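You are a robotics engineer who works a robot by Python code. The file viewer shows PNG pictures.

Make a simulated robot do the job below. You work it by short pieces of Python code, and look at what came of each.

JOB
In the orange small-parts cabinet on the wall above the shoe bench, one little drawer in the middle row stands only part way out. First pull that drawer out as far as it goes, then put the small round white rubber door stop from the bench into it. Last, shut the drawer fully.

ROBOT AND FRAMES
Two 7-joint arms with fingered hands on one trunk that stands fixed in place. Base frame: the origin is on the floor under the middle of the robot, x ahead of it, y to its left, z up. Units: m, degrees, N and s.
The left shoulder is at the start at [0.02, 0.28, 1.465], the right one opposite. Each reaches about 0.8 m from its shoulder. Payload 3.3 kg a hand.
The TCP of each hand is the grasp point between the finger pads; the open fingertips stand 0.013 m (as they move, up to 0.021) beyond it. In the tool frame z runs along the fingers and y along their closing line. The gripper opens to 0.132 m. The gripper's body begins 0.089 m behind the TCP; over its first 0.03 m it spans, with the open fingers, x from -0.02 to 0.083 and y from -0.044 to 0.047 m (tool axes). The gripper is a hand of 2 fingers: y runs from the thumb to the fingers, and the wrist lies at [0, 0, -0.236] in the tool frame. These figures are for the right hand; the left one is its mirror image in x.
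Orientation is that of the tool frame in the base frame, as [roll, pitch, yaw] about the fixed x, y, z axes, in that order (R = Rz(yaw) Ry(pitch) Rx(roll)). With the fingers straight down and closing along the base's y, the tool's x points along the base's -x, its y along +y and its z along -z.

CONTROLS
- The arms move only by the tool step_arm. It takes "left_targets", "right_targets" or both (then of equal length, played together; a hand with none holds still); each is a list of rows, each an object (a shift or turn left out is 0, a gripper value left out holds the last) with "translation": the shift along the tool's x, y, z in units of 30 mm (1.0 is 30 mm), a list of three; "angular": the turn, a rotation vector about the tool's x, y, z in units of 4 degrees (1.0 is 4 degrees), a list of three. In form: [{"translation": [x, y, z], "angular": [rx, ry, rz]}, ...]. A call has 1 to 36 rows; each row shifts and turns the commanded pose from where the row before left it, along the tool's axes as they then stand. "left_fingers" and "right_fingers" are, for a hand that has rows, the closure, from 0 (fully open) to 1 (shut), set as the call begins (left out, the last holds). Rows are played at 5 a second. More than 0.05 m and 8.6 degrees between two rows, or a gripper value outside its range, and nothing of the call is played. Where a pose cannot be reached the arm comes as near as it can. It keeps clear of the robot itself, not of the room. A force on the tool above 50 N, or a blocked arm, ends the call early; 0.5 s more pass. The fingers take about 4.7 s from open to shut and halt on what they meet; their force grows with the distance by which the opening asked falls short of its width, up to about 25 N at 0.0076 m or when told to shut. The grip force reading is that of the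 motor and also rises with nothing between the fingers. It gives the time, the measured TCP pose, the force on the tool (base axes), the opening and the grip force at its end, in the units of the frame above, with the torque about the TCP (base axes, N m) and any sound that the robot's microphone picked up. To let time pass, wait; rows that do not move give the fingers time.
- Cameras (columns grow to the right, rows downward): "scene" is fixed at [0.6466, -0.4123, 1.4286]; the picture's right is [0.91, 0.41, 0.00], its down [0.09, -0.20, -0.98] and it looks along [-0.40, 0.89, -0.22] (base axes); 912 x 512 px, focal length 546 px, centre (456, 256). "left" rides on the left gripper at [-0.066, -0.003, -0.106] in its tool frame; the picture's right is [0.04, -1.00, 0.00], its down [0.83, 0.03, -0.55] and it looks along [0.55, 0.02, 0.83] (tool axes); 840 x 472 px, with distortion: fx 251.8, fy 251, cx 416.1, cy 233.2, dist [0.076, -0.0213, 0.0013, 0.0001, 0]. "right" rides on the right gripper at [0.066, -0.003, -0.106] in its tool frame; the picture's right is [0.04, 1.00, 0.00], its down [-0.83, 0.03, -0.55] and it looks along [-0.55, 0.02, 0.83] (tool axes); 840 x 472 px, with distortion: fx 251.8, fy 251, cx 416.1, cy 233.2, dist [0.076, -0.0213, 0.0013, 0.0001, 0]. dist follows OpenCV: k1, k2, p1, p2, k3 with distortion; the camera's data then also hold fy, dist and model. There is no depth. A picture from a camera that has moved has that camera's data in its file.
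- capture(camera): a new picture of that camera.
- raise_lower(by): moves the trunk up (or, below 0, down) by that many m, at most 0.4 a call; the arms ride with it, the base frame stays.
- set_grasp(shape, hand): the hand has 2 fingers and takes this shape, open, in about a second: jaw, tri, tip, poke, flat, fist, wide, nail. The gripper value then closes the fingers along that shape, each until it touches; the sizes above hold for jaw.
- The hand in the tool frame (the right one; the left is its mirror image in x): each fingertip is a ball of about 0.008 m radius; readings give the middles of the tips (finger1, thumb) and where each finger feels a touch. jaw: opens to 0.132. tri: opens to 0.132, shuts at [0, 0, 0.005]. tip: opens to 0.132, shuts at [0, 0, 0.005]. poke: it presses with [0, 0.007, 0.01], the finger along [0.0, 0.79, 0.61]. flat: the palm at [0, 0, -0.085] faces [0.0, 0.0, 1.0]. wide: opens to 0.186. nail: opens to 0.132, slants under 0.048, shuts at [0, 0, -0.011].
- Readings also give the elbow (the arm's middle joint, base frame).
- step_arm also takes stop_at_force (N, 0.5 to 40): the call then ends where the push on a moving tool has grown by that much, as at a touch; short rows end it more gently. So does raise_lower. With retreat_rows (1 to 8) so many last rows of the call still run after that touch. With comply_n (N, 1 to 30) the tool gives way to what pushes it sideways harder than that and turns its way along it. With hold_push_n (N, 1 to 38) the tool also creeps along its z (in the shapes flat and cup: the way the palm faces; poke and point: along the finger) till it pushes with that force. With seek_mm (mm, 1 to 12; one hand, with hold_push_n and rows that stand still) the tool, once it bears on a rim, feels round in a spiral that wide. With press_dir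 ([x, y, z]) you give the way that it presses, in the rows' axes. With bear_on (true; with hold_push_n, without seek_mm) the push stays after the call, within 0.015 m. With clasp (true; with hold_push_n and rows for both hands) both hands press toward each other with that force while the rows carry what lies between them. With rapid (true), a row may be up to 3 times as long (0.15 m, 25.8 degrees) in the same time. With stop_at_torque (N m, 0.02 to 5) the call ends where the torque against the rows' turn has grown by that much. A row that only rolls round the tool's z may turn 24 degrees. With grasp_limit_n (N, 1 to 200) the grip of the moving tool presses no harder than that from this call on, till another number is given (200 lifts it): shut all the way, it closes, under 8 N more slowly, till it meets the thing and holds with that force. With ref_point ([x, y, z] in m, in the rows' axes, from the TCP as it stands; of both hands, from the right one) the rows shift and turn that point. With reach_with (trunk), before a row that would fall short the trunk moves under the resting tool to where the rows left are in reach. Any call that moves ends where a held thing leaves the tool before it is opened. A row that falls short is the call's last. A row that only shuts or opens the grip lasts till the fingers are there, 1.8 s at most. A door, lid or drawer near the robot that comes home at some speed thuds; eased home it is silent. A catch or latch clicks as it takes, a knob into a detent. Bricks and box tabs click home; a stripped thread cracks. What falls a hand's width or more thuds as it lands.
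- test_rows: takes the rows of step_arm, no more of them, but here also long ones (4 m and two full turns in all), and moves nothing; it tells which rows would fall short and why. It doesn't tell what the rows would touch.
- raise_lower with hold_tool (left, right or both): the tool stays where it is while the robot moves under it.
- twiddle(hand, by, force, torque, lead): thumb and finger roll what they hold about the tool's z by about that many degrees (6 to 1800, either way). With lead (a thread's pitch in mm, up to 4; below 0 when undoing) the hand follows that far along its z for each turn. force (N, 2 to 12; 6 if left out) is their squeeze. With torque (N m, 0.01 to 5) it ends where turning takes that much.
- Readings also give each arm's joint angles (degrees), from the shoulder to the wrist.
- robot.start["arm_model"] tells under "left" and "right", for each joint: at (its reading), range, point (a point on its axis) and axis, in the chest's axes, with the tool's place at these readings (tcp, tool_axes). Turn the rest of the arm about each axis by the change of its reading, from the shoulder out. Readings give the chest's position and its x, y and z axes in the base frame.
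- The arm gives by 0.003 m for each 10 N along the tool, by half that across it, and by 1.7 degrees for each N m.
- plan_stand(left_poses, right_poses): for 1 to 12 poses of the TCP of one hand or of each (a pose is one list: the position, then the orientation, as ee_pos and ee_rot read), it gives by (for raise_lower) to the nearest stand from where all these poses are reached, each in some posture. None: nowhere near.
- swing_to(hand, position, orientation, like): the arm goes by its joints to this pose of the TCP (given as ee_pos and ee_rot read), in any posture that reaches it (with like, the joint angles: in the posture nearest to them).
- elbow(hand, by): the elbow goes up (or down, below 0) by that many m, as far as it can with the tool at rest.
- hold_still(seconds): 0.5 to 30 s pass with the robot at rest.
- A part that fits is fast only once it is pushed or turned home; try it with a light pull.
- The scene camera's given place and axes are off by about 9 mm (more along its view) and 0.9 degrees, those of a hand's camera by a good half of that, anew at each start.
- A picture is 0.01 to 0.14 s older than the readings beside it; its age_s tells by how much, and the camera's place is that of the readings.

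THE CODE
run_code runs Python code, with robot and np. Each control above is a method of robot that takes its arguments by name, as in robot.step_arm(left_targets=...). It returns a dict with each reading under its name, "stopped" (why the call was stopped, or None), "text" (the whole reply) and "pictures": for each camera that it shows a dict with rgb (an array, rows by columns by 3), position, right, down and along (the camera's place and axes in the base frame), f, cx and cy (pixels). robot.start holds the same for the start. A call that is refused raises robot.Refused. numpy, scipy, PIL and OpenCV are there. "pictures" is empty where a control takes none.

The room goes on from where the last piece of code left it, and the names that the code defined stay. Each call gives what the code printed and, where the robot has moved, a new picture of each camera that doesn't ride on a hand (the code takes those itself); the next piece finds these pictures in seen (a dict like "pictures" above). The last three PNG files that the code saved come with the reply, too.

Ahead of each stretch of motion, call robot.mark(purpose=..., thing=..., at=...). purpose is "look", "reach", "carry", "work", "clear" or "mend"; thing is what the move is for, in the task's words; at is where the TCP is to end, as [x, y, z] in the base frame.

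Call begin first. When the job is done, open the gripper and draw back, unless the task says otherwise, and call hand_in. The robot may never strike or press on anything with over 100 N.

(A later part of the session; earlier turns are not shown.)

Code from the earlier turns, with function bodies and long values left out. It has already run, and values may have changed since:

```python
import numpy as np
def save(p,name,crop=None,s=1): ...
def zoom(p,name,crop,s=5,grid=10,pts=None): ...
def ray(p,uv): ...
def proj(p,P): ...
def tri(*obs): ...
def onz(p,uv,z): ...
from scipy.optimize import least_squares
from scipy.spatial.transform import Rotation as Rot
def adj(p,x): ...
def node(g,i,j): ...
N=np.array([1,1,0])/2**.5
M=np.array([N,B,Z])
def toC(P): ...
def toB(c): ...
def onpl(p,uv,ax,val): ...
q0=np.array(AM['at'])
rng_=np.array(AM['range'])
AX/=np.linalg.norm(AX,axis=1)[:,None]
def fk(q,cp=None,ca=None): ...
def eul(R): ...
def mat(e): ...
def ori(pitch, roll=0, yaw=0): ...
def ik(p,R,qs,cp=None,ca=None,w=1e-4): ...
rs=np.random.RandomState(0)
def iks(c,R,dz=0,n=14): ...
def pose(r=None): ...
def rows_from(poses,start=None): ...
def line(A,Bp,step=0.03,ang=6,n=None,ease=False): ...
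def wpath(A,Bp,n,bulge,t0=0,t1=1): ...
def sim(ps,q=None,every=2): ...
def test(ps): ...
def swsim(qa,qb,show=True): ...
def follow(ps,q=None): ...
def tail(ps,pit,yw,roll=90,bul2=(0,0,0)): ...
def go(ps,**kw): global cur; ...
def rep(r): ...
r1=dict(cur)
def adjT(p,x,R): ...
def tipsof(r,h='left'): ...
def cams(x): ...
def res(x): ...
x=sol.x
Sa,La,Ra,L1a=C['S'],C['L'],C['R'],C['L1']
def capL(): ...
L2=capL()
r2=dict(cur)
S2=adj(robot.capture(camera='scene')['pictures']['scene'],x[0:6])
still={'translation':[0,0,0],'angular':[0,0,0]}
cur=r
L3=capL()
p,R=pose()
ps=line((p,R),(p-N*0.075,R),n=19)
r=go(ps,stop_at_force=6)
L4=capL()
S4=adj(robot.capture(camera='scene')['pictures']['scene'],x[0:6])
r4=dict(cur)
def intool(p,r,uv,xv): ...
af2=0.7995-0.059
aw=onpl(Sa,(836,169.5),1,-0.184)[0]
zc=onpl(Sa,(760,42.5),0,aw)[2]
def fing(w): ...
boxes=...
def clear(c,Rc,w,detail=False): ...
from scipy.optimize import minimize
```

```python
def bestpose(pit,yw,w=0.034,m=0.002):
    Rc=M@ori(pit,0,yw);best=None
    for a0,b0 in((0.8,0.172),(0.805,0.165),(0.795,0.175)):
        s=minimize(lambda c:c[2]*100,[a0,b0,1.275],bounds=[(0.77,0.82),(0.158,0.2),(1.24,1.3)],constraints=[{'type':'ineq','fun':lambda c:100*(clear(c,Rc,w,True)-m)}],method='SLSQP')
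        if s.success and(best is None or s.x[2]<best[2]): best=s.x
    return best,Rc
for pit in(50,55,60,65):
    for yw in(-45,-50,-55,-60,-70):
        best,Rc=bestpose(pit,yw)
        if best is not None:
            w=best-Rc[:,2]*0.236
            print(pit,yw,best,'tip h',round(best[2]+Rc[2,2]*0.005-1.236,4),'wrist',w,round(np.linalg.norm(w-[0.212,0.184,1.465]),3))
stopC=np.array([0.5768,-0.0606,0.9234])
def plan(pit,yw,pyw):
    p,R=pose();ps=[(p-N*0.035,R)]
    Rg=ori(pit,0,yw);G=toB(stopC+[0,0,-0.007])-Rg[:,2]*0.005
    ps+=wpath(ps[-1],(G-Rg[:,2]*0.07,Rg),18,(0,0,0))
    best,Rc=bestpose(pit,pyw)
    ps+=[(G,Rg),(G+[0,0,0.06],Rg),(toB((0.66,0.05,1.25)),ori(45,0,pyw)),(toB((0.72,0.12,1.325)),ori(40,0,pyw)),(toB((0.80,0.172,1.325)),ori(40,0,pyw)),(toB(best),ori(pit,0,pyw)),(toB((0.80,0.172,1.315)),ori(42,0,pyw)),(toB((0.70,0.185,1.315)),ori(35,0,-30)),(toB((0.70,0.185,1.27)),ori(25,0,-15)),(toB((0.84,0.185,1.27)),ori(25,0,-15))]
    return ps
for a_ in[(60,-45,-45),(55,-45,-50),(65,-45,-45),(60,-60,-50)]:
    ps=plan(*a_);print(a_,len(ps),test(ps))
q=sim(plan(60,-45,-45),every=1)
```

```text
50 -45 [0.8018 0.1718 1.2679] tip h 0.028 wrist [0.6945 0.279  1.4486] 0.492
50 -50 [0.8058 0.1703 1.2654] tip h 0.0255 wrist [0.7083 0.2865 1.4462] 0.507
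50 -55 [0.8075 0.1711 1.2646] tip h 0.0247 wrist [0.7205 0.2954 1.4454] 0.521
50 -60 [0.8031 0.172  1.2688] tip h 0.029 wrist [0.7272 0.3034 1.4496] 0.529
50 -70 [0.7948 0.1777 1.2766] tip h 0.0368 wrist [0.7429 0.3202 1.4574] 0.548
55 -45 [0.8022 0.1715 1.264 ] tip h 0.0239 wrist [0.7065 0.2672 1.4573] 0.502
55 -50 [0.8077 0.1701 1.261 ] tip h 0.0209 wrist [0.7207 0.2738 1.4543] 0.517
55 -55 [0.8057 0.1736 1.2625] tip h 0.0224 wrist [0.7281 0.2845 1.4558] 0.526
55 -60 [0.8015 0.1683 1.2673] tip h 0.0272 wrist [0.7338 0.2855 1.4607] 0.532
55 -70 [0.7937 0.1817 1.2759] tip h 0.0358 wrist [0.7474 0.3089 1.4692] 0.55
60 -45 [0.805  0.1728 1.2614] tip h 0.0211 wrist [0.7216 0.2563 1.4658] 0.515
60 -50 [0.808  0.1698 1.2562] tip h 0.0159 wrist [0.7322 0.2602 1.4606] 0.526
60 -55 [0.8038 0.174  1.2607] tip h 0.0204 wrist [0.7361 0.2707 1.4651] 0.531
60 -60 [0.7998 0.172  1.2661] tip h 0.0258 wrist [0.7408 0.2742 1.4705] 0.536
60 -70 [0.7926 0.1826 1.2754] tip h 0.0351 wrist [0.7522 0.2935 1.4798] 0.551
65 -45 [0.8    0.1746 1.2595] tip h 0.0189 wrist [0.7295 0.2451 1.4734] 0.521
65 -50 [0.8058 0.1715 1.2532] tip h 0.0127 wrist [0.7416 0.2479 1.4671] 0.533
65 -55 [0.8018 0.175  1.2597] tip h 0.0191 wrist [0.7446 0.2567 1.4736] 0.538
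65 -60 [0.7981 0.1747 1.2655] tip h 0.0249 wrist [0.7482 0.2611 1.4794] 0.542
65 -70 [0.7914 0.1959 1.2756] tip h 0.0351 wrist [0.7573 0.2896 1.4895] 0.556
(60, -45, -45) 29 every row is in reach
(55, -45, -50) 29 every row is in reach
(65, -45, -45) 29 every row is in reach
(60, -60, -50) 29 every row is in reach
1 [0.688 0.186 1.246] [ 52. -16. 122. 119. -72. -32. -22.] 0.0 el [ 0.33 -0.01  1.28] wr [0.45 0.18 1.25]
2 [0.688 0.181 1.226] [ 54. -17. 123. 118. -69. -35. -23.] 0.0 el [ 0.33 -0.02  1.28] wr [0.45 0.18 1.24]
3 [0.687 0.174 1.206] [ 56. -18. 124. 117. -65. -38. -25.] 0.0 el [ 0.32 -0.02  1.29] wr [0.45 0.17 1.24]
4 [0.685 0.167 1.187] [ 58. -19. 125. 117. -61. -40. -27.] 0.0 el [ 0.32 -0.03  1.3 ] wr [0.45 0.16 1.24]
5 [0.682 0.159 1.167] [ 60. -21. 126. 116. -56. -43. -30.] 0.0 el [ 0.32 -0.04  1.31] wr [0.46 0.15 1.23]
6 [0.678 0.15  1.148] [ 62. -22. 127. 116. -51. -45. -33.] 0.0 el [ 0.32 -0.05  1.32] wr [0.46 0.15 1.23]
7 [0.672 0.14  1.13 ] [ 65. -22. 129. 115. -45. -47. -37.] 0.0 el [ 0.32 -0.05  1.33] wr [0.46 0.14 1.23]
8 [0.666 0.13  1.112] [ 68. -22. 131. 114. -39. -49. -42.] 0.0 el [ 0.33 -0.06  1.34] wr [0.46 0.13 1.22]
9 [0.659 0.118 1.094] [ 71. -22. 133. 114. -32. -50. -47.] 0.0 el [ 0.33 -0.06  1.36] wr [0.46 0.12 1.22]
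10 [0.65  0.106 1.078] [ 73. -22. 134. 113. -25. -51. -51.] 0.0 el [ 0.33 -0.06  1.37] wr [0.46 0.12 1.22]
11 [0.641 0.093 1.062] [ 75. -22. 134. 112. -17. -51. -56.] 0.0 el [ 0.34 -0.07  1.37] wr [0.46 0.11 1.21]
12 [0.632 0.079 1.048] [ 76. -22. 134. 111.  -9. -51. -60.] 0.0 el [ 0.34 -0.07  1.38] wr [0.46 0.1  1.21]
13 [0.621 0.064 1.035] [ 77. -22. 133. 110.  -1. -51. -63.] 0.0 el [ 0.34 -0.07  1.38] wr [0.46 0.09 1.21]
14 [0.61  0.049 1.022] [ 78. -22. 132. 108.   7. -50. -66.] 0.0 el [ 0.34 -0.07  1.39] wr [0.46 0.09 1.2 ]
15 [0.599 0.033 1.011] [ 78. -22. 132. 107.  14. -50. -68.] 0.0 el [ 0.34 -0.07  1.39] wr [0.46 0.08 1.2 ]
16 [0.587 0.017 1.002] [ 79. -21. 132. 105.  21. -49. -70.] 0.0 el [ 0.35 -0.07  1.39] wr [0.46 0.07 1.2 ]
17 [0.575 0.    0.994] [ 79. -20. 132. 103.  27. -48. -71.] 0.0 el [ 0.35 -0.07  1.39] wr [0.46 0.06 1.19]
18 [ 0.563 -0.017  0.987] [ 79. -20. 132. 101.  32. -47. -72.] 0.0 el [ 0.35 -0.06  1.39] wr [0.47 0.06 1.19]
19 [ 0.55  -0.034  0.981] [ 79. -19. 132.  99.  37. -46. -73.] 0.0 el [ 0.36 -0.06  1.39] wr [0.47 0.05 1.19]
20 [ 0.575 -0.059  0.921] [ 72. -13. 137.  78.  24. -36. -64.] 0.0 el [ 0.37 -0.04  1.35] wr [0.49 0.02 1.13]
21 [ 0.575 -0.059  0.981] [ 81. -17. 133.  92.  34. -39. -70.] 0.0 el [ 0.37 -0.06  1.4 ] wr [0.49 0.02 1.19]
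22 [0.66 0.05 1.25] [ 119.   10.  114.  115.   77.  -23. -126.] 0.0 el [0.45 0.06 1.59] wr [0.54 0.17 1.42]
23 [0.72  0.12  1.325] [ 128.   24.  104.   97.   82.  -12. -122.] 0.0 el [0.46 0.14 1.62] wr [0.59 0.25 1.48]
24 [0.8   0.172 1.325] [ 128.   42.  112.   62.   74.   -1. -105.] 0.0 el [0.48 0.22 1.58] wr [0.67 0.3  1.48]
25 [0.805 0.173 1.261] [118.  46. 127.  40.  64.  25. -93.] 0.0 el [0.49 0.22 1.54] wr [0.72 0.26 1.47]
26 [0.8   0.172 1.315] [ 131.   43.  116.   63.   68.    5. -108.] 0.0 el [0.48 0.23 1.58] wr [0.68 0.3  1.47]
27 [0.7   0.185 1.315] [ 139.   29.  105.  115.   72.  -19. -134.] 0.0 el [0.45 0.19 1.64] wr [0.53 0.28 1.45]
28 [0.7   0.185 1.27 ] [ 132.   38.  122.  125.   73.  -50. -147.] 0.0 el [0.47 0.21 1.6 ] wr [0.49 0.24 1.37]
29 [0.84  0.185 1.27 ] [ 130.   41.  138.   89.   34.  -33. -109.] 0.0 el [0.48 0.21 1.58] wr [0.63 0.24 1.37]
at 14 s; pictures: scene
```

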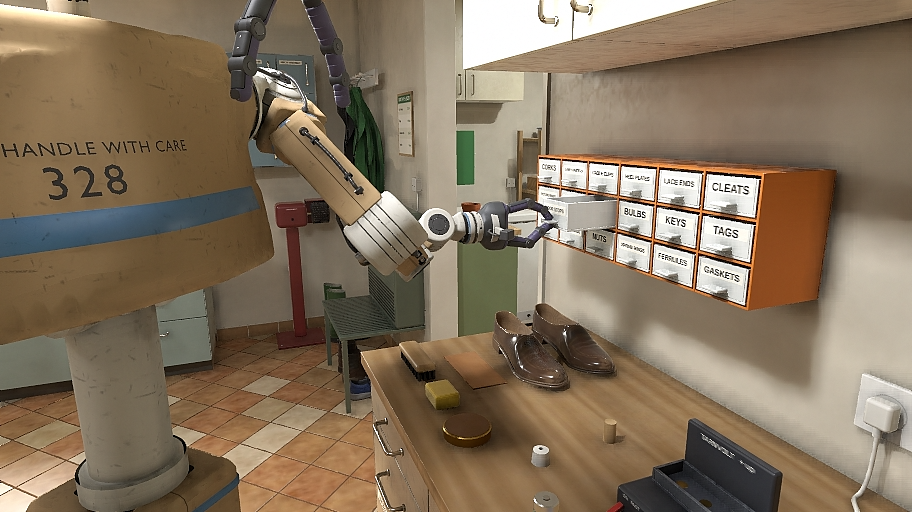

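```python
def fkax(q):
    ca=np.array(cur['chest axes']).T;R=np.eye(3);out=[]
    for i in range(7):
        out.append(ca@R@AX[i]);R=R@Rot.from_rotvec(AX[i]*np.radians(q[i]-q0[i])).as_matrix()
    return np.array(out)
def cupclear(q):
    P,T,J=fk(q,cur['chest position'],cur['chest axes']);A=fkax(q)
    sp=[(J[4]+A[4]*s,0.045) for s in(-0.04,0,0.04)]+[(J[5]+A[5]*s,0.04) for s in(-0.035,0,0.035)]+[(J[3]*(1-u)+J[4]*u,0.06) for u in(0,.25,.5,.75)]
    out=[]
    for c,rr in sp:
        c=toC(c);d=np.array([0.665-c[0],1.56-c[2]]);out.append(np.linalg.norm(np.maximum(d,0))+min(d.max(),0)-rr)
    return min(out)
def iks2(c,R,n=24):
    out=[]
    for k in range(n):
        qs=rs.uniform(rng_[:,0],rng_[:,1]);qs[1]=rs.uniform(-20,80)
        q,e=ik(toB(c),R,qs,cur['chest position'],cur['chest axes'])
        if e<0.01 and q[1]<90: J=fk(q,cur['chest position'],cur['chest axes'])[2];out.append((q,toC(J[3]),toC(J[4])))
    for q,e,j in sorted(out,key=lambda t:t[0][2]): print('  ',np.round(q),np.round(e,3),np.round(j,3),round(cupclear(q),3))
for nm,c,R in[('place',(0.805,0.173,1.261),ori(60,0,-47)),('entry',(0.80,0.172,1.32),ori(40,0,-47)),('mid',(0.66,0.06,1.25),ori(45,0,-47))]:
    print(nm);iks2(c,R)
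```

```text
place
   [ 118.   66. -128.   39.  -62.   30.  159.] [0.488 0.273 1.514] [0.687 0.251 1.525] -0.021
   [ 109.   64. -111.   28.  -71.   25.  148.] [0.495 0.257 1.506] [0.693 0.256 1.529] -0.019
   [ 91.  61. -11.   3. -73. -51. 102.] [0.495 0.26  1.494] [0.686 0.318 1.477] -0.001
   [ 71.  40.  29.  39.  62. -99. -21.] [0.503 0.177 1.417] [0.695 0.195 1.469] 0.01
   [ 70.  40.  29.  40.  60. -99. -19.] [0.502 0.177 1.413] [0.694 0.196 1.467] 0.012
   [ 75.  41.  29.  34.  67. -95. -27.] [0.505 0.177 1.433] [0.699 0.194 1.477] 0.003
   [ 86.  42.  37.  21.  73. -79. -37.] [0.506 0.185 1.472] [0.704 0.2   1.499] -0.016
   [  58.   36.   47.   59.    5. -104.   27.] [0.488 0.176 1.364] [0.667 0.231 1.435] 0.039
   [  59.   36.   50.   59.   -7. -104.   37.] [0.488 0.177 1.364] [0.666 0.241 1.43 ] 0.04
   [  59.   36.   52.   58.  -14. -104.   42.] [0.489 0.178 1.365] [0.666 0.247 1.428] 0.041
   [  59.   36.   52.   58.  -15. -104.   42.] [0.489 0.178 1.365] [0.666 0.247 1.428] 0.041
   [ 65.  48.  53.  34. -66. -95.  88.] [0.497 0.23  1.405] [0.683 0.3   1.425] 0.054
entry
   [ 45.  88. -25.  64. -62.  12. 156.] [0.443 0.366 1.467] [0.633 0.331 1.521] 0.004
   [ 42.  88. -21.  64. -63.  11. 155.] [0.444 0.365 1.465] [0.633 0.332 1.521] 0.005
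   [  63.   41.   36.   57.   76. -114.  -36.] [0.497 0.19  1.392] [0.67  0.235 1.483] 0.005
   [  63.   41.   36.   57.   76. -114.  -36.] [0.497 0.19  1.392] [0.67  0.235 1.483] 0.005
   [  60.   36.   47.   68.   51. -111.  -15.] [0.49  0.171 1.37 ] [0.65  0.239 1.469] 0.022
   [  60.   33.   53.   72.   35. -110.   -4.] [0.488 0.16  1.364] [0.642 0.244 1.46 ] 0.021
   [  60.   33.   53.   72.   34. -109.   -3.] [0.487 0.16  1.364] [0.642 0.244 1.46 ] 0.021
   [  61.   31.   57.   74.   24. -109.    4.] [0.486 0.154 1.363] [0.638 0.248 1.454] 0.021
   [  63.   29.   64.   75.    3. -109.   18.] [0.486 0.145 1.365] [0.632 0.258 1.442] 0.022
   [  65.   29.   70.   75.  -14. -109.   29.] [0.488 0.142 1.37 ] [0.631 0.267 1.432] 0.025
   [  72.   33.   85.   65.  -61. -112.   63.] [0.497 0.159 1.396] [0.642 0.296 1.41 ] 0.036
   [  74.   37.   89.   57.  -76. -114.   75.] [0.5   0.176 1.406] [0.652 0.306 1.406] 0.042
   [ 133.   46.  119.   62.   68.    7. -112.] [0.476 0.244 1.58 ] [0.634 0.346 1.511] -0.026
   [ 140.   48.  125.   65.   59.   15. -119.] [0.467 0.261 1.59 ] [0.627 0.344 1.504] -0.017
mid
   [ -19.   76.   35.  116.  -65.  -17. -171.] [0.419 0.384 1.406] [0.529 0.229 1.467] 0.094
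   [ -20.   76.   35.  116.  -64.  -17. -171.] [0.419 0.385 1.407] [0.529 0.229 1.467] 0.094
   [ 116.   12.  111.  114.   83.  -23. -129.] [0.455 0.065 1.58 ] [0.537 0.217 1.478] 0.07
at 14 s; pictures: none, as the robot has not moved
```

```python
for pit in(42,45,48):
    for yw in(-48,-52,-56):
        best,Rc=bestpose(pit,yw);w=best-Rc[:,2]*0.236
        print(pit,yw,best,'tip h',round(best[2]+Rc[2,2]*0.005-1.236,4),'wrist',w,round(np.linalg.norm(w-[0.212,0.184,1.465]),3))
def plan(pit,yw,ppit,pyw):
    p,R=pose();ps=[(p-N*0.035,R)]
    Rg=ori(pit,0,yw);G=toB(stopC+[0,0,-0.007])-Rg[:,2]*0.005
    ps+=wpath(ps[-1],(G-Rg[:,2]*0.07,Rg),16,(0,0,0))
    best,Rc=bestpose(ppit,pyw)
    ps+=[(G,Rg),(G+[0,0,0.06],Rg)]
    ps+=line(ps[-1],(toB((0.68,0.07,1.27)),ori(33,0,pyw)),n=6)
    ps+=[(toB((0.73,0.12,1.32)),ori(28,0,pyw)),(toB((0.80,0.172,1.32)),ori(28,0,pyw)),(toB(best),ori(ppit,0,pyw)),(toB((0.80,0.172,1.31)),ori(30,0,pyw)),(toB((0.70,0.185,1.31)),ori(25,0,-30)),(toB((0.70,0.185,1.27)),ori(20,0,-10)),(toB((0.84,0.185,1.27)),ori(20,0,-10))]
    return ps
for a_ in[(48,-52,46,-52),(50,-60,46,-52)]:
    ps=plan(*a_);print(a_,len(ps),test(ps))
    for (P,T),q in list(zip(ps,follow(ps)))[14:]:
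        J=fk(q,cur['chest position'],cur['chest axes'])[2];print(np.round(toC(P),3),np.round(q),np.round(toC(J[3]),2),np.round(toC(J[4]),2),round(cupclear(q),3))
```

```text
42 -48 [0.8039 0.1713 1.2724] tip h 0.0331 wrist [0.6866 0.3016 1.4304] 0.49
42 -52 [0.8065 0.1701 1.2709] tip h 0.0315 wrist [0.6985 0.3083 1.4288] 0.503
42 -56 [0.8092 0.1689 1.2692] tip h 0.0299 wrist [0.7111 0.3143 1.4271] 0.517
45 -48 [0.8038 0.1712 1.2703] tip h 0.0308 wrist [0.6922 0.2952 1.4372] 0.494
45 -52 [0.8067 0.17   1.2685] tip h 0.0289 wrist [0.704  0.3015 1.4353] 0.507
45 -56 [0.8082 0.1697 1.2677] tip h 0.0281 wrist [0.7149 0.3081 1.4346] 0.519
48 -48 [0.804  0.171  1.2681] tip h 0.0284 wrist [0.6983 0.2884 1.4435] 0.498
48 -52 [0.8075 0.1698 1.2661] tip h 0.0264 wrist [0.7103 0.2943 1.4415] 0.511
48 -56 [0.8073 0.1687 1.2662] tip h 0.0265 wrist [0.719  0.2996 1.4416] 0.521
(48, -52, 46, -52) 32 left hand would fall short: row 13, 16 (row 13: the arm would meet the robot's body; short by 0.024 m and 6.0 degrees; another posture of the arm reaches the last pose; with reach_with the robot looks for a place from which the rows are in reach)
[0.573 0.012 0.987] [ 65. -22. 127. 103.  10. -69. -56.] [ 0.33 -0.05  1.33] [0.43 0.07 1.21] 0.347
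[ 0.56  -0.005  0.979] [ 64. -22. 124. 101.  21. -70. -60.] [ 0.32 -0.05  1.33] [0.44 0.06 1.21] 0.348
[ 0.546 -0.021  0.972] [ 62. -22. 120.  99.  31. -72. -63.] [ 0.32 -0.05  1.32] [0.44 0.06 1.2 ] 0.35
[ 0.575 -0.058  0.92 ] [ 62. -15. 130.  78.  17. -57. -58.] [ 0.35 -0.03  1.31] [0.46 0.04 1.16] 0.341
[ 0.575 -0.058  0.98 ] [ 66. -21. 120.  93.  31. -63. -61.] [ 0.33 -0.05  1.34] [0.46 0.03 1.22] 0.328
[ 0.592 -0.037  1.028] [ 61. -22. 102.  99.  51. -73. -65.] [ 0.33 -0.05  1.32] [0.49 0.05 1.25] 0.302
[ 0.61  -0.015  1.077] [ 43. -20.  71. 105.  60. -88. -47.] [ 0.3  -0.01  1.27] [0.49 0.06 1.28] 0.278
[0.627 0.006 1.125] [ 35. -14.  57. 110.  57. -99. -30.] [0.31 0.03 1.24] [0.49 0.09 1.3 ] 0.246
[0.645 0.027 1.173] [  33.   -6.   52.  113.   54. -108.  -20.] [0.33 0.06 1.23] [0.5  0.11 1.32] 0.203
[0.662 0.049 1.222] [  39.   -2.   58.  114.   38. -114.   -8.] [0.36 0.05 1.25] [0.51 0.14 1.35] 0.162
[0.68 0.07 1.27] [  57.   -5.   78.  117.    0. -114.    8.] [0.39 0.01 1.31] [0.51 0.16 1.37] 0.135
[0.73 0.12 1.32] [  64.    8.   80.  106.    0. -114.    7.] [0.44 0.05 1.35] [0.55 0.21 1.4 ] 0.087
[0.8   0.172 1.32 ] [  68.   29.   80.   73.   -0. -109.    6.] [0.49 0.14 1.38] [0.63 0.28 1.41] 0.058
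[0.807 0.17  1.268] [  60.   32.   64.   64.    1. -104.   15.] [0.49 0.16 1.36] [0.65 0.26 1.41] 0.059
[0.8   0.172 1.31 ] [  66.   29.   78.   73.    1. -108.    6.] [0.49 0.14 1.37] [0.63 0.28 1.41] 0.062
[0.7   0.185 1.31 ] [  62.    6.   86.  121.    4. -114.    8.] [0.43 0.05 1.33] [0.5  0.23 1.39] 0.144
[0.7   0.185 1.27 ] [ 81.  -8. 107. 129.  10. -86. -17.] [ 0.41 -0.03  1.41] [0.47 0.16 1.37] 0.206
[0.84  0.185 1.27 ] [ 79.   5.  98.  93.  15. -63. -14.] [0.45 0.02 1.4 ] [0.59 0.17 1.38] 0.14
(50, -60, 46, -52) 32 left hand would fall short: row 11 (row 11: the arm would meet the robot's body; short by 0.024 m and 6.0 degrees; another posture of the arm reaches the last pose; with reach_with the robot looks for a place from which the rows are in reach)
[0.581 0.012 0.986] [ 57. -22. 109. 100.  30. -72. -64.] [ 0.32 -0.04  1.31] [0.46 0.07 1.22] 0.344
[ 0.567 -0.003  0.979] [ 54. -22. 103.  97.  39. -74. -64.] [ 0.31 -0.03  1.29] [0.46 0.07 1.21] 0.345
[ 0.553 -0.019  0.974] [ 51. -22.  98.  94.  45. -77. -62.] [ 0.31 -0.03  1.28] [0.47 0.07 1.21] 0.345
[ 0.575 -0.058  0.92 ] [ 55. -16. 114.  75.  25. -61. -56.] [ 0.34 -0.02  1.29] [0.48 0.04 1.16] 0.36
[ 0.575 -0.058  0.98 ] [ 56. -22. 100.  88.  42. -68. -59.] [ 0.32 -0.04  1.3 ] [0.48 0.03 1.22] 0.33
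[ 0.593 -0.037  1.029] [ 48. -21.  81.  95.  56. -81. -57.] [ 0.31 -0.02  1.28] [0.49 0.05 1.25] 0.294
[ 0.61  -0.015  1.077] [ 38. -16.  63. 102.  59. -94. -42.] [0.3  0.01 1.25] [0.49 0.07 1.27] 0.275
[0.628 0.006 1.125] [  33.  -10.   54.  108.   57. -103.  -30.] [0.31 0.04 1.23] [0.5  0.09 1.3 ] 0.239
[0.645 0.027 1.173] [  32.   -3.   50.  111.   56. -111.  -21.] [0.34 0.07 1.23] [0.51 0.11 1.32] 0.198
[0.663 0.049 1.222] [  44.   -4.   65.  114.   26. -114.   -5.] [0.36 0.04 1.26] [0.51 0.14 1.35] 0.16
[0.68 0.07 1.27] [  57.   -5.   78.  117.    0. -114.    8.] [0.39 0.01 1.31] [0.51 0.16 1.37] 0.135
[0.73 0.12 1.32] [  64.    8.   80.  106.    0. -114.    7.] [0.44 0.05 1.35] [0.55 0.21 1.4 ] 0.087
[0.8   0.172 1.32 ] [  68.   29.   80.   73.   -0. -109.    6.] [0.49 0.14 1.38] [0.63 0.28 1.41] 0.058
[0.807 0.17  1.268] [  60.   32.   64.   64.    1. -104.   15.] [0.49 0.16 1.36] [0.65 0.26 1.41] 0.059
[0.8   0.172 1.31 ] [  66.   29.   78.   73.    1. -108.    6.] [0.49 0.14 1.37] [0.63 0.28 1.41] 0.062
[0.7   0.185 1.31 ] [  62.    6.   86.  121.    4. -114.    8.] [0.43 0.05 1.33] [0.5  0.23 1.39] 0.144
[0.7   0.185 1.27 ] [ 81.  -8. 107. 129.  10. -86. -17.] [ 0.41 -0.03  1.41] [0.47 0.16 1.37] 0.206
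[0.84  0.185 1.27 ] [ 79.   5.  98.  93.  15. -63. -14.] [0.45 0.02 1.4 ] [0.59 0.17 1.38] 0.14
at 14 s; pictures: scene
```

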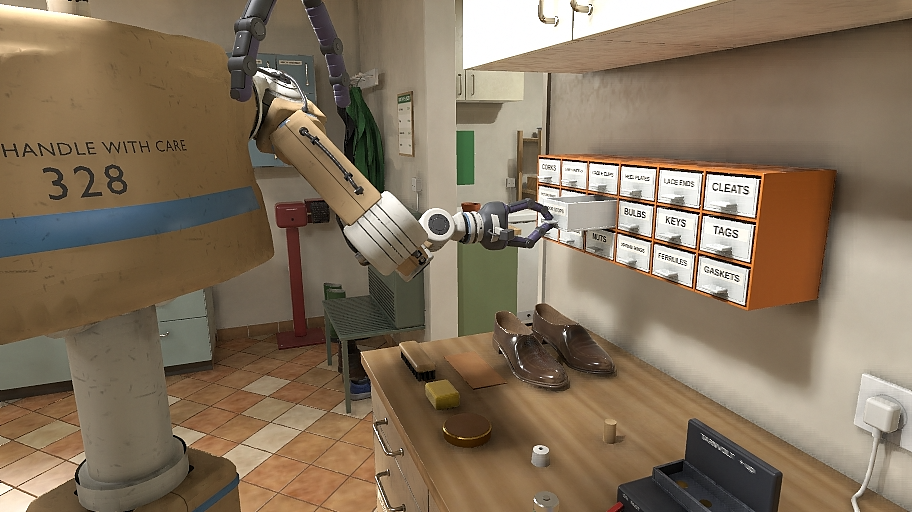

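```python
boxes=np.vstack([boxes,[[[af2-0.023,0.169,1.243],[af2,0.201,1.248]]]])
p,R=pose();tgt=(p-N*0.033,R)
robot.mark(purpose='clear',thing='tab of the pulled-out drawer',at=tgt[0].tolist())
r=robot.step_arm(left_targets=[still]+rows_from(line((p,R),tgt,n=3)),left_fingers=0.87);cur=r;rep(r)
for yw,bul in[(-60,(0.02,0.01,-0.01)),(-60,(0.03,0.02,-0.01)),(-65,(0.015,0.01,0)),(-65,(0,0,0))]:
    Rg=ori(50,0,yw);G=toB(stopC+[0,0,-0.007])-Rg[:,2]*0.005
    ps=wpath(pose(),(G+[0,0,0.045]-Rg[:,2]*0.02,Rg),18,bul)
    print(yw,bul,test(ps+[(G,Rg)]),min(clear(toC(P),M@T,0.04) for P,T in ps))
```

```text
stopped None t 15.8
C [0.6886 0.185  1.2467] z [ 1.      0.0087 -0.0035] y [0.0035 0.     1.    ]
F [ 0.3536 -0.495   0.3   ] w 0.018 g 0.0 tips [[-0.0004, 0.016, 0.0044], [0.0005, -0.0168, 0.005]]
q [51.6, -16.0, 121.8, 119.2, -72.4, -31.7, -21.2] el [ 0.3224 -0.009   1.2726] chest [0.0044, 0.0017, 1.4633]
{"left joints allow a turn about the tool's z of": [20.0, -190.0]} []
-60 (0.02, 0.01, -0.01) every row is in reach 0.008519827607521166
-60 (0.03, 0.02, -0.01) left hand would fall short: row 13 (row 13: the arm would meet the robot's body; short by 0.012 m and 3.0 degrees; another posture of the arm reaches the last pose; with reach_with the robot looks for a place from which the rows are in reach) 0.006810827421600343
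-65 (0.015, 0.01, 0) left hand would fall short: row 11 (row 11: the arm would meet the robot's body; short by 0.022 m and 5.0 degrees; another posture of the arm reaches the last pose; with reach_with the robot looks for a place from which the rows are in reach) 0.008888531372918097
-65 (0, 0, 0) left hand would fall short: row 11 (row 11: the arm would meet the robot's body; short by 0.011 m and 3.0 degrees; another posture of the arm reaches the last pose; with reach_with the robot looks for a place from which the rows are in reach) 0.011429753219878762
at 16 s; pictures: scene
```

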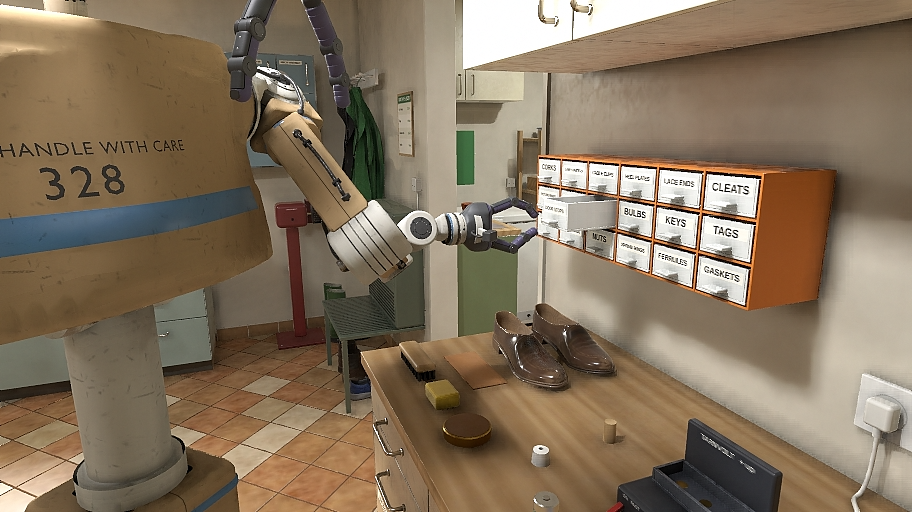

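```python
def down(yw,n,bul,pw_roll=1,pw_yaw=1,pit=50):
    p,R=pose();Rg=ori(pit,0,yw);G=toB(stopC+[0,0,-0.007])-Rg[:,2]*0.005
    E=G+[0,0,0.035]-Rg[:,2]*0.025
    w0=p-R[:,2]*0.236;w1=E-Rg[:,2]*0.236;ps=[]
    for t in np.arange(1,n+1)/n:
        Q=ori(pit*t,90*(1-t**pw_roll),yw*t**pw_yaw)
        ps.append((w0+(w1-w0)*t+toB(bul)*np.sin(np.pi*t)**2+Q[:,2]*0.236,Q))
    return ps,(G,Rg)
for a_ in[(-60,22,(0.015,0,0),1,1),(-60,22,(0.015,0,0),0.8,1),(-60,22,(0.015,0,0),1.4,1),(-60,22,(0.03,0,0),1,1.3),(-65,22,(0.02,0,0),1,1)]:
    ps,Gp=down(*a_);rw=rows_from(ps);qs=np.array(follow(ps))
    print(a_,test(ps+[Gp])[:120],round(min(clear(toC(P),M@T,0.03) for P,T in ps),4),round(max(np.linalg.norm(w['angular'])*4 for w in rw),1),np.round(qs[:,1].min()),np.round(qs[-1]))
```

```text
(-60, 22, (0.015, 0, 0), 1, 1) left hand would fall short: row 13 (row 13: the arm would meet the robot's body; short by 0.008 m and 2.0 degrees; anoth 0.0145 5.6 -22.0 [ 54. -22.  99.  90.  42. -71. -59.]
(-60, 22, (0.015, 0, 0), 0.8, 1) left hand would fall short: row 14 (row 14: the arm would meet the robot's body; short by 0.018 m and 4.0 degrees; anoth 0.0141 8.4 -22.0 [ 53. -22.  99.  90.  42. -72. -58.]
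(-60, 22, (0.015, 0, 0), 1.4, 1) left hand would fall short: row 14 (row 14: the arm would meet the robot's body; short by 0.017 m and 4.0 degrees; anoth 0.0146 4.7 -22.0 [ 54. -22. 100.  90.  42. -71. -60.]
(-60, 22, (0.03, 0, 0), 1, 1.3) left hand would fall short: row 14 (row 14: the arm would meet the robot's body; short by 0.01 m and 2.0 degrees; anothe 0.0088 4.9 -22.0 [ 53. -22.  99.  90.  41. -72. -58.]
(-65, 22, (0.02, 0, 0), 1, 1) left hand would fall short: row 14 (row 14: the arm would meet the robot's body; short by 0.008 m and 2.0 degrees; anoth 0.0139 5.7 -22.0 [ 31. -21.  83.  89. -29. -78.  18.]
at 16 s; pictures: scene
```

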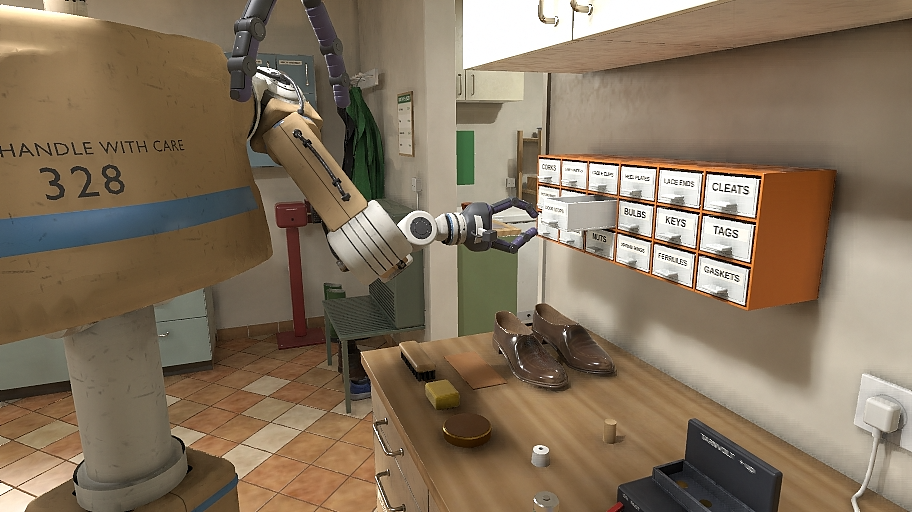

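```python
def ik_el(P,T,qs,ez):
    def f(q):
        p_,T_,J=fk(q,cur['chest position'],cur['chest axes'])
        return np.r_[(p_-P)*10,Rot.from_matrix(T_@T.T).as_rotvec(),(J[3][2]-ez)*1]
    return least_squares(f,qs,bounds=(rng_[:,0],rng_[:,1])).x
def up(Gp,pyw=-52,ppit=46):
    G,Rg=Gp;best,Rc=bestpose(ppit,pyw)
    ps=line(Gp,(toB((0.68,0.07,1.27)),ori(30,0,pyw)),n=10)
    ps+=[(toB((0.73,0.12,1.32)),ori(28,0,pyw)),(toB((0.80,0.172,1.32)),ori(28,0,pyw)),(toB(best),ori(ppit,0,pyw))]
    return ps
for ez in(1.22,1.19):
  q=np.array(cur['left_joint angles'])
  for e_ in np.linspace(1.27,ez,6): q=ik_el(*pose(),q,e_)
  for yw in(-45,-55):
    print('elbow',ez,yw,np.round(q))
    ps,Gp=down(yw,16,(0,0,0));ps=ps+[Gp]+up(Gp)
    for i,((P,T),qq) in enumerate(zip(ps,follow(ps,q))):
        if i%3==1 or i>26:
            J=fk(qq,cur['chest position'],cur['chest axes'])[2];print(i,np.round(toC(P),3),np.round(qq),np.round(toC(J[3]),2),round(cupclear(qq),3))
```

```text
elbow 1.22 -45 [ 30. -22.  93. 120. -46. -26. -15.]
1 [0.686 0.145 1.21 ] [ 18. -22.  77. 119. -36. -29.  -1.] [0.22 0.06 1.2 ] 0.343
4 [0.674 0.089 1.155] [ 13. -22.  68. 115. -34. -35.  16.] [0.2  0.07 1.19] 0.359
7 [0.652 0.04  1.102] [ 10. -22.  63. 110. -34. -41.  31.] [0.2  0.08 1.19] 0.374
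10 [ 0.622 -0.002  1.051] [  9. -22.  58. 106. -32. -48.  43.] [0.19 0.08 1.19] 0.388
13 [ 0.587 -0.033  1.004] [  9. -22.  54. 100. -28. -55.  52.] [0.19 0.08 1.19] 0.401
16 [ 0.575 -0.058  0.92 ] [ 11. -17.  49.  80. -17. -47.  53.] [0.22 0.09 1.19] 0.439
19 [ 0.606 -0.02   1.025] [ 19. -16.  69.  97. -54. -64.  71.] [0.25 0.07 1.2 ] 0.369
22 [0.638 0.019 1.13 ] [  7.  17.  49. 106. -83. -45. 134.] [0.32 0.22 1.2 ] 0.251
25 [0.669 0.057 1.235] [  2.  40.  47. 109. -83. -25. 154.] [0.38 0.31 1.26] 0.159
27 [0.73 0.12 1.32] [  4.  58.  52.  90. -83. -11. 150.] [0.41 0.35 1.33] 0.07
28 [0.8   0.172 1.32 ] [ 11.  76.  28.  56. -70.  10. 134.] [0.44 0.36 1.41] 0.036
29 [0.807 0.17  1.268] [ 75.  69. -20.  20. -81. -15. 113.] [0.48 0.29 1.46] 0.008
elbow 1.22 -55 [ 30. -22.  93. 120. -46. -26. -15.]
1 [0.689 0.142 1.21 ] [ 25. -22.  86. 118. -45. -30.  -2.] [0.24 0.04 1.21] 0.341
4 [0.678 0.083 1.155] [ 22. -22.  81. 113. -48. -38.  14.] [0.23 0.05 1.21] 0.355
7 [0.655 0.032 1.102] [ 21. -22.  79. 107. -51. -46.  28.] [0.23 0.05 1.21] 0.368
10 [ 0.624 -0.008  1.051] [ 21. -22.  77. 101. -51. -54.  38.] [0.23 0.05 1.21] 0.379
13 [ 0.589 -0.035  1.004] [ 20. -22.  73.  96. -45. -63.  45.] [0.23 0.05 1.2 ] 0.389
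16 [ 0.575 -0.058  0.92 ] [ 18. -17.  63.  77. -27. -55.  40.] [0.24 0.07 1.2 ] 0.434
19 [ 0.606 -0.02   1.025] [ 33. -17.  90.  93. -61. -76.  52.] [0.28 0.03 1.22] 0.355
22 [0.638 0.019 1.13 ] [  68.   -7.  124.  106.  -66. -104.   27.] [ 0.39 -0.01  1.34] 0.255
25 [0.669 0.057 1.235] [  60.   -6.   87.  114.   -4. -114.    3.] [0.39 0.   1.32] 0.162
27 [0.73 0.12 1.32] [  64.    8.   80.  106.    0. -114.    7.] [0.44 0.05 1.35] 0.087
28 [0.8   0.172 1.32 ] [  68.   30.   80.   72.   -0. -109.    6.] [0.49 0.14 1.38] 0.058
29 [0.807 0.17  1.268] [  60.   33.   64.   63.    1. -104.   15.] [0.48 0.16 1.36] 0.059
elbow 1.19 -45 [ 13. -19.  71. 121. -27. -24.  -9.]
1 [0.686 0.145 1.21 ] [ 13. -20.  71. 119. -31. -28.   1.] [0.21 0.08 1.19] 0.344
4 [0.674 0.089 1.155] [ 13. -22.  68. 115. -34. -35.  16.] [0.2  0.07 1.19] 0.359
7 [0.652 0.04  1.102] [ 10. -22.  63. 110. -34. -41.  31.] [0.2  0.08 1.19] 0.374
10 [ 0.622 -0.002  1.051] [  9. -22.  58. 106. -32. -48.  43.] [0.19 0.08 1.19] 0.388
13 [ 0.587 -0.033  1.004] [  9. -22.  54. 100. -28. -55.  52.] [0.19 0.08 1.19] 0.401
16 [ 0.575 -0.058  0.92 ] [ 11. -17.  49.  80. -17. -47.  53.] [0.22 0.09 1.19] 0.439
19 [ 0.606 -0.02   1.025] [ 19. -16.  69.  97. -54. -64.  71.] [0.25 0.07 1.2 ] 0.369
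22 [0.638 0.019 1.13 ] [  7.  17.  49. 106. -83. -45. 134.] [0.32 0.22 1.2 ] 0.251
25 [0.669 0.057 1.235] [  2.  40.  47. 109. -83. -25. 154.] [0.38 0.31 1.26] 0.159
27 [0.73 0.12 1.32] [  4.  58.  52.  90. -83. -11. 150.] [0.41 0.35 1.33] 0.07
28 [0.8   0.172 1.32 ] [ 11.  76.  28.  56. -70.  10. 134.] [0.44 0.36 1.41] 0.036
29 [0.807 0.17  1.268] [ 75.  69. -20.  20. -81. -15. 113.] [0.48 0.29 1.46] 0.008
elbow 1.19 -55 [ 13. -19.  71. 121. -27. -24.  -9.]
1 [0.689 0.142 1.21 ] [ 13. -19.  70. 118. -32. -28.   3.] [0.21 0.08 1.19] 0.344
4 [0.678 0.083 1.155] [ 13. -19.  70. 113. -39. -35.  19.] [0.21 0.08 1.19] 0.358
7 [0.655 0.032 1.102] [ 14. -20.  69. 108. -46. -43.  33.] [0.22 0.07 1.19] 0.37
10 [ 0.624 -0.008  1.051] [ 17. -20.  70. 102. -49. -52.  43.] [0.22 0.07 1.2 ] 0.382
13 [ 0.589 -0.035  1.004] [ 18. -21.  70.  96. -46. -62.  48.] [0.23 0.06 1.2 ] 0.391
16 [ 0.575 -0.058  0.92 ] [ 16. -16.  61.  76. -28. -54.  43.] [0.24 0.08 1.19] 0.434
19 [ 0.606 -0.02   1.025] [ 31. -16.  87.  93. -64. -74.  58.] [0.28 0.04 1.22] 0.358
22 [0.638 0.019 1.13 ] [  70.   -6.  127.  105.  -72. -105.   30.] [ 0.4  -0.01  1.35] 0.256
25 [0.669 0.057 1.235] [  60.   -6.   87.  114.   -4. -114.    3.] [0.39 0.   1.32] 0.162
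27 [0.73 0.12 1.32] [  64.    8.   80.  106.    0. -114.    7.] [0.44 0.05 1.35] 0.087
28 [0.8   0.172 1.32 ] [  68.   30.   80.   72.   -0. -109.    6.] [0.49 0.14 1.38] 0.058
29 [0.807 0.17  1.268] [  60.   33.   64.   63.    1. -104.   15.] [0.48 0.16 1.36] 0.059
at 16 s; pictures: none, as the robot has not moved
```

```python
def down2(yw,pit,n,bul):
    Rg=ori(pit,0,yw);G=toB(stopC+[0,0,-0.007])-Rg[:,2]*0.005
    ps=wpath(pose(),(G+[0,0,0.035]-Rg[:,2]*0.025,Rg),n,(0,0,0))
    ps=[(P+toB(bul)*np.sin(np.pi*(i+1)/n)**2,T) for i,(P,T) in enumerate(ps)]
    return ps,(G,Rg)
for a_ in[(-55,55,20,(0.01,0,0)),(-60,55,20,(0.01,0,0)),(-50,55,20,(0.01,0,0)),(-60,52,20,(0.02,0,0.01)),(-55,52,20,(0.025,0,0)),(-60,55,20,(0.02,0,0))]:
    ps,Gp=down2(*a_)
    print(a_,test(ps+[Gp]+up(Gp))[:130],round(min(clear(toC(P),M@T,0.03) for P,T in ps),4))
```

```text
(-55, 55, 20, (0.01, 0, 0)) every row is in reach 0.0125
(-60, 55, 20, (0.01, 0, 0)) every row is in reach 0.0118
(-50, 55, 20, (0.01, 0, 0)) every row is in reach 0.0131
(-60, 52, 20, (0.02, 0, 0.01)) left hand would fall short: row 31, 32, 33 (row 31: joint 6 at its end (1 is at the shoulder); short by 0.033 m and 2.0 degrees; a 0.0119
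(-55, 52, 20, (0.025, 0, 0)) left hand would fall short: row 31, 32, 33 (row 31: joint 6 at its end (1 is at the shoulder); short by 0.03 m and 2.0 degrees; an 0.0124
(-60, 55, 20, (0.02, 0, 0)) every row is in reach 0.0116
at 16 s; pictures: scene
```

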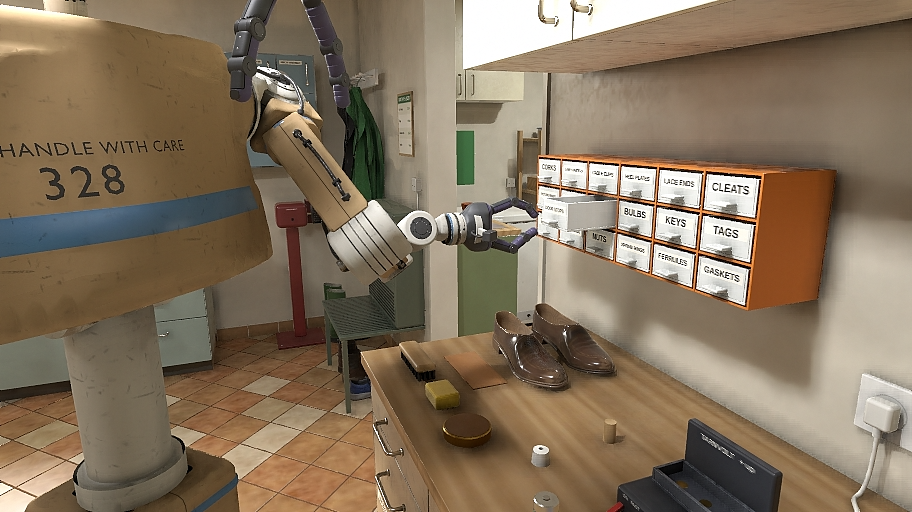

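```python
ps,Gp=down2(-55,55,20,(0.01,0,0))
robot.mark(purpose='reach',thing='white rubber door stop',at=Gp[0].tolist())
r=go(ps,left_fingers=0.6)
L5=capL();r5=dict(cur);save(L5,'L5.png',None,1.5)
zoom(L5,'a.png',(320,160,500,320),6,10,[proj(L5,toB(stopC))])
```

```text
stopped None t 20.3
C [ 0.5675 -0.0459  0.9749] z [ 0.3341 -0.4698 -0.8171] y [0.8184 0.5746 0.0043]
F [ 0.1414 -0.2828 -0.2   ] w 0.0526 g 0.0 tips [[-0.0001, 0.0334, 0.0052], [-0.0009, -0.0352, 0.0052]]
q [71.3, -16.3, 122.2, 92.1, 47.2, -54.3, -81.2] el [ 0.3596 -0.044   1.3602] chest [0.004, 0.0019, 1.4631]
{"left joints allow a turn about the tool's z of": [10.0, -270.0]} []
at 20 s; pictures: scene, L5.png, a.png
```

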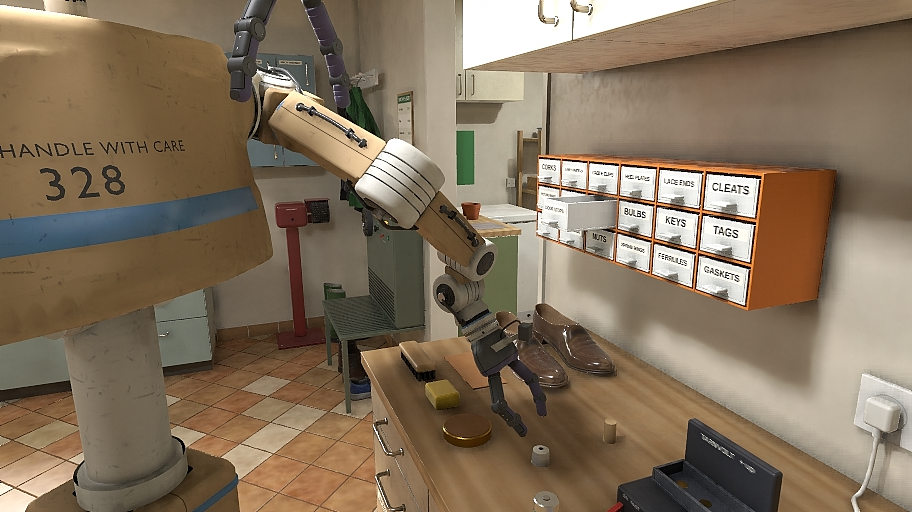

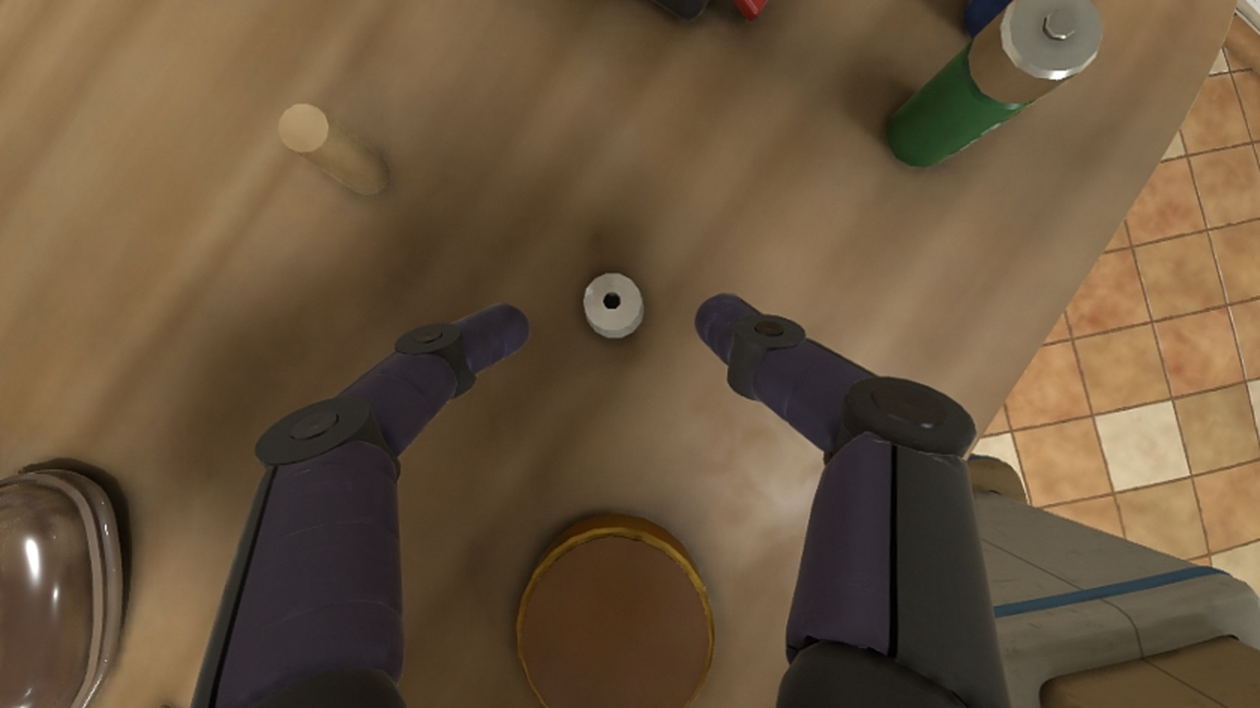

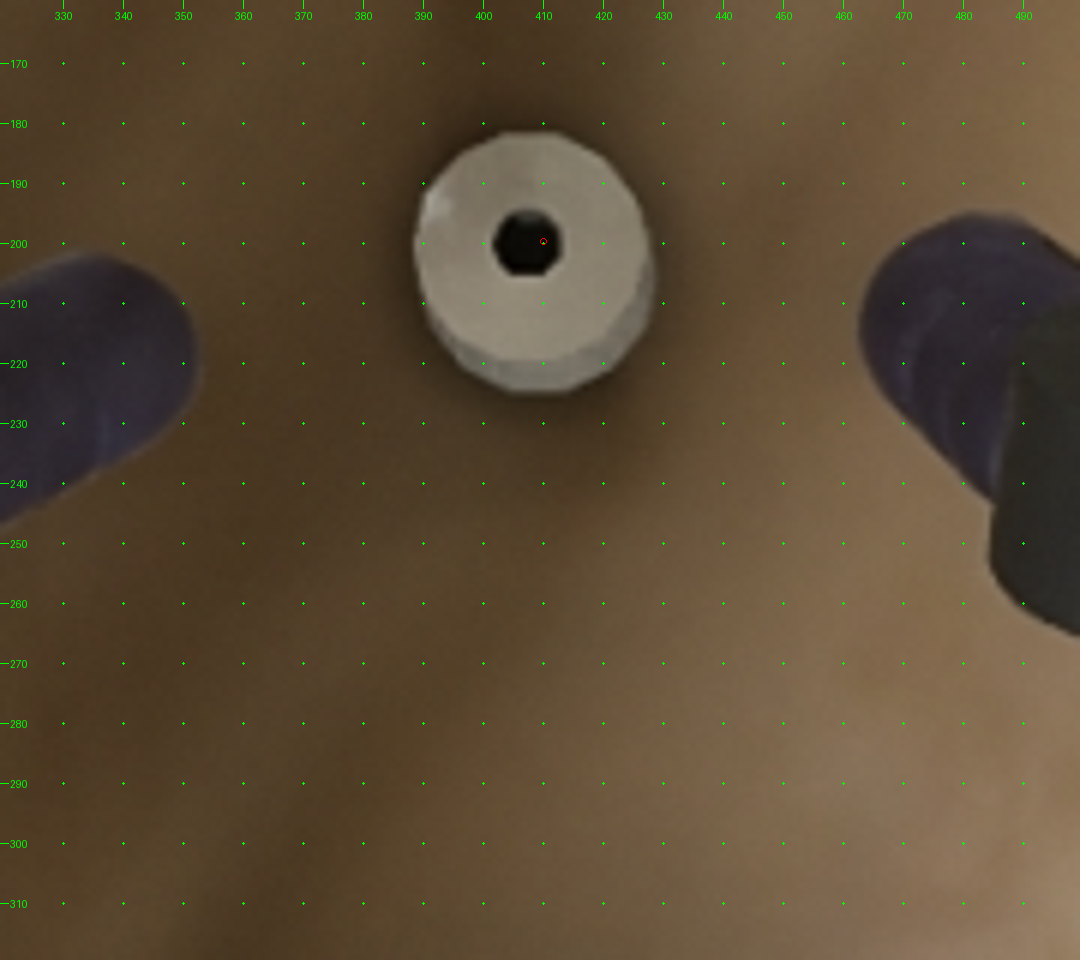

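```python
P,e=tri((L5,(407.5,200.3)),(Sa,(540.5,449)));print(toC(P),e)
Ps=onz(L5,(407.5,200.3),P[2]);print(toC(Ps))
Rg=ori(55,0,-55);G=Ps+[0,0,-0.0075]-Rg[:,2]*0.005+Rg[:,1]*0.0005
robot.mark(purpose='reach',thing='white rubber door stop',at=G.tolist())
r=go(line(pose(),(G,Rg),n=6,ease=True),left_fingers=0.68)
L6=capL();zoom(L6,'a.png',(320,140,500,300),5,10)
S6=adj(robot.capture(camera='scene')['pictures']['scene'],x[0:6]);zoom(S6,'b.png',(490,400,590,480),10,10)
```

```text
[ 0.5783 -0.0596  0.9208] [array([0.1, 0.2]), array([ 0.1, -0.1])]
[ 0.5784 -0.0596  0.9208]
stopped None t 21.9
C [ 0.5774 -0.0554  0.9162] z [ 0.3273 -0.471  -0.8192] y [ 0.8211  0.5707 -0.    ]
F [ 0.8485 -0.2828  0.    ] w 0.0428 g 0.1 tips [[-0.0001, 0.029, 0.005], [0.0004, -0.0284, 0.0047]]
q [65.3, -11.4, 128.5, 75.9, 31.8, -48.1, -71.3] el [ 0.3659 -0.0213  1.3302] chest [0.004, 0.0023, 1.4632]
{"left joints allow a turn about the tool's z of": [40.0, -260.0]} []
at 22 s; pictures: scene, a.png, b.png
```

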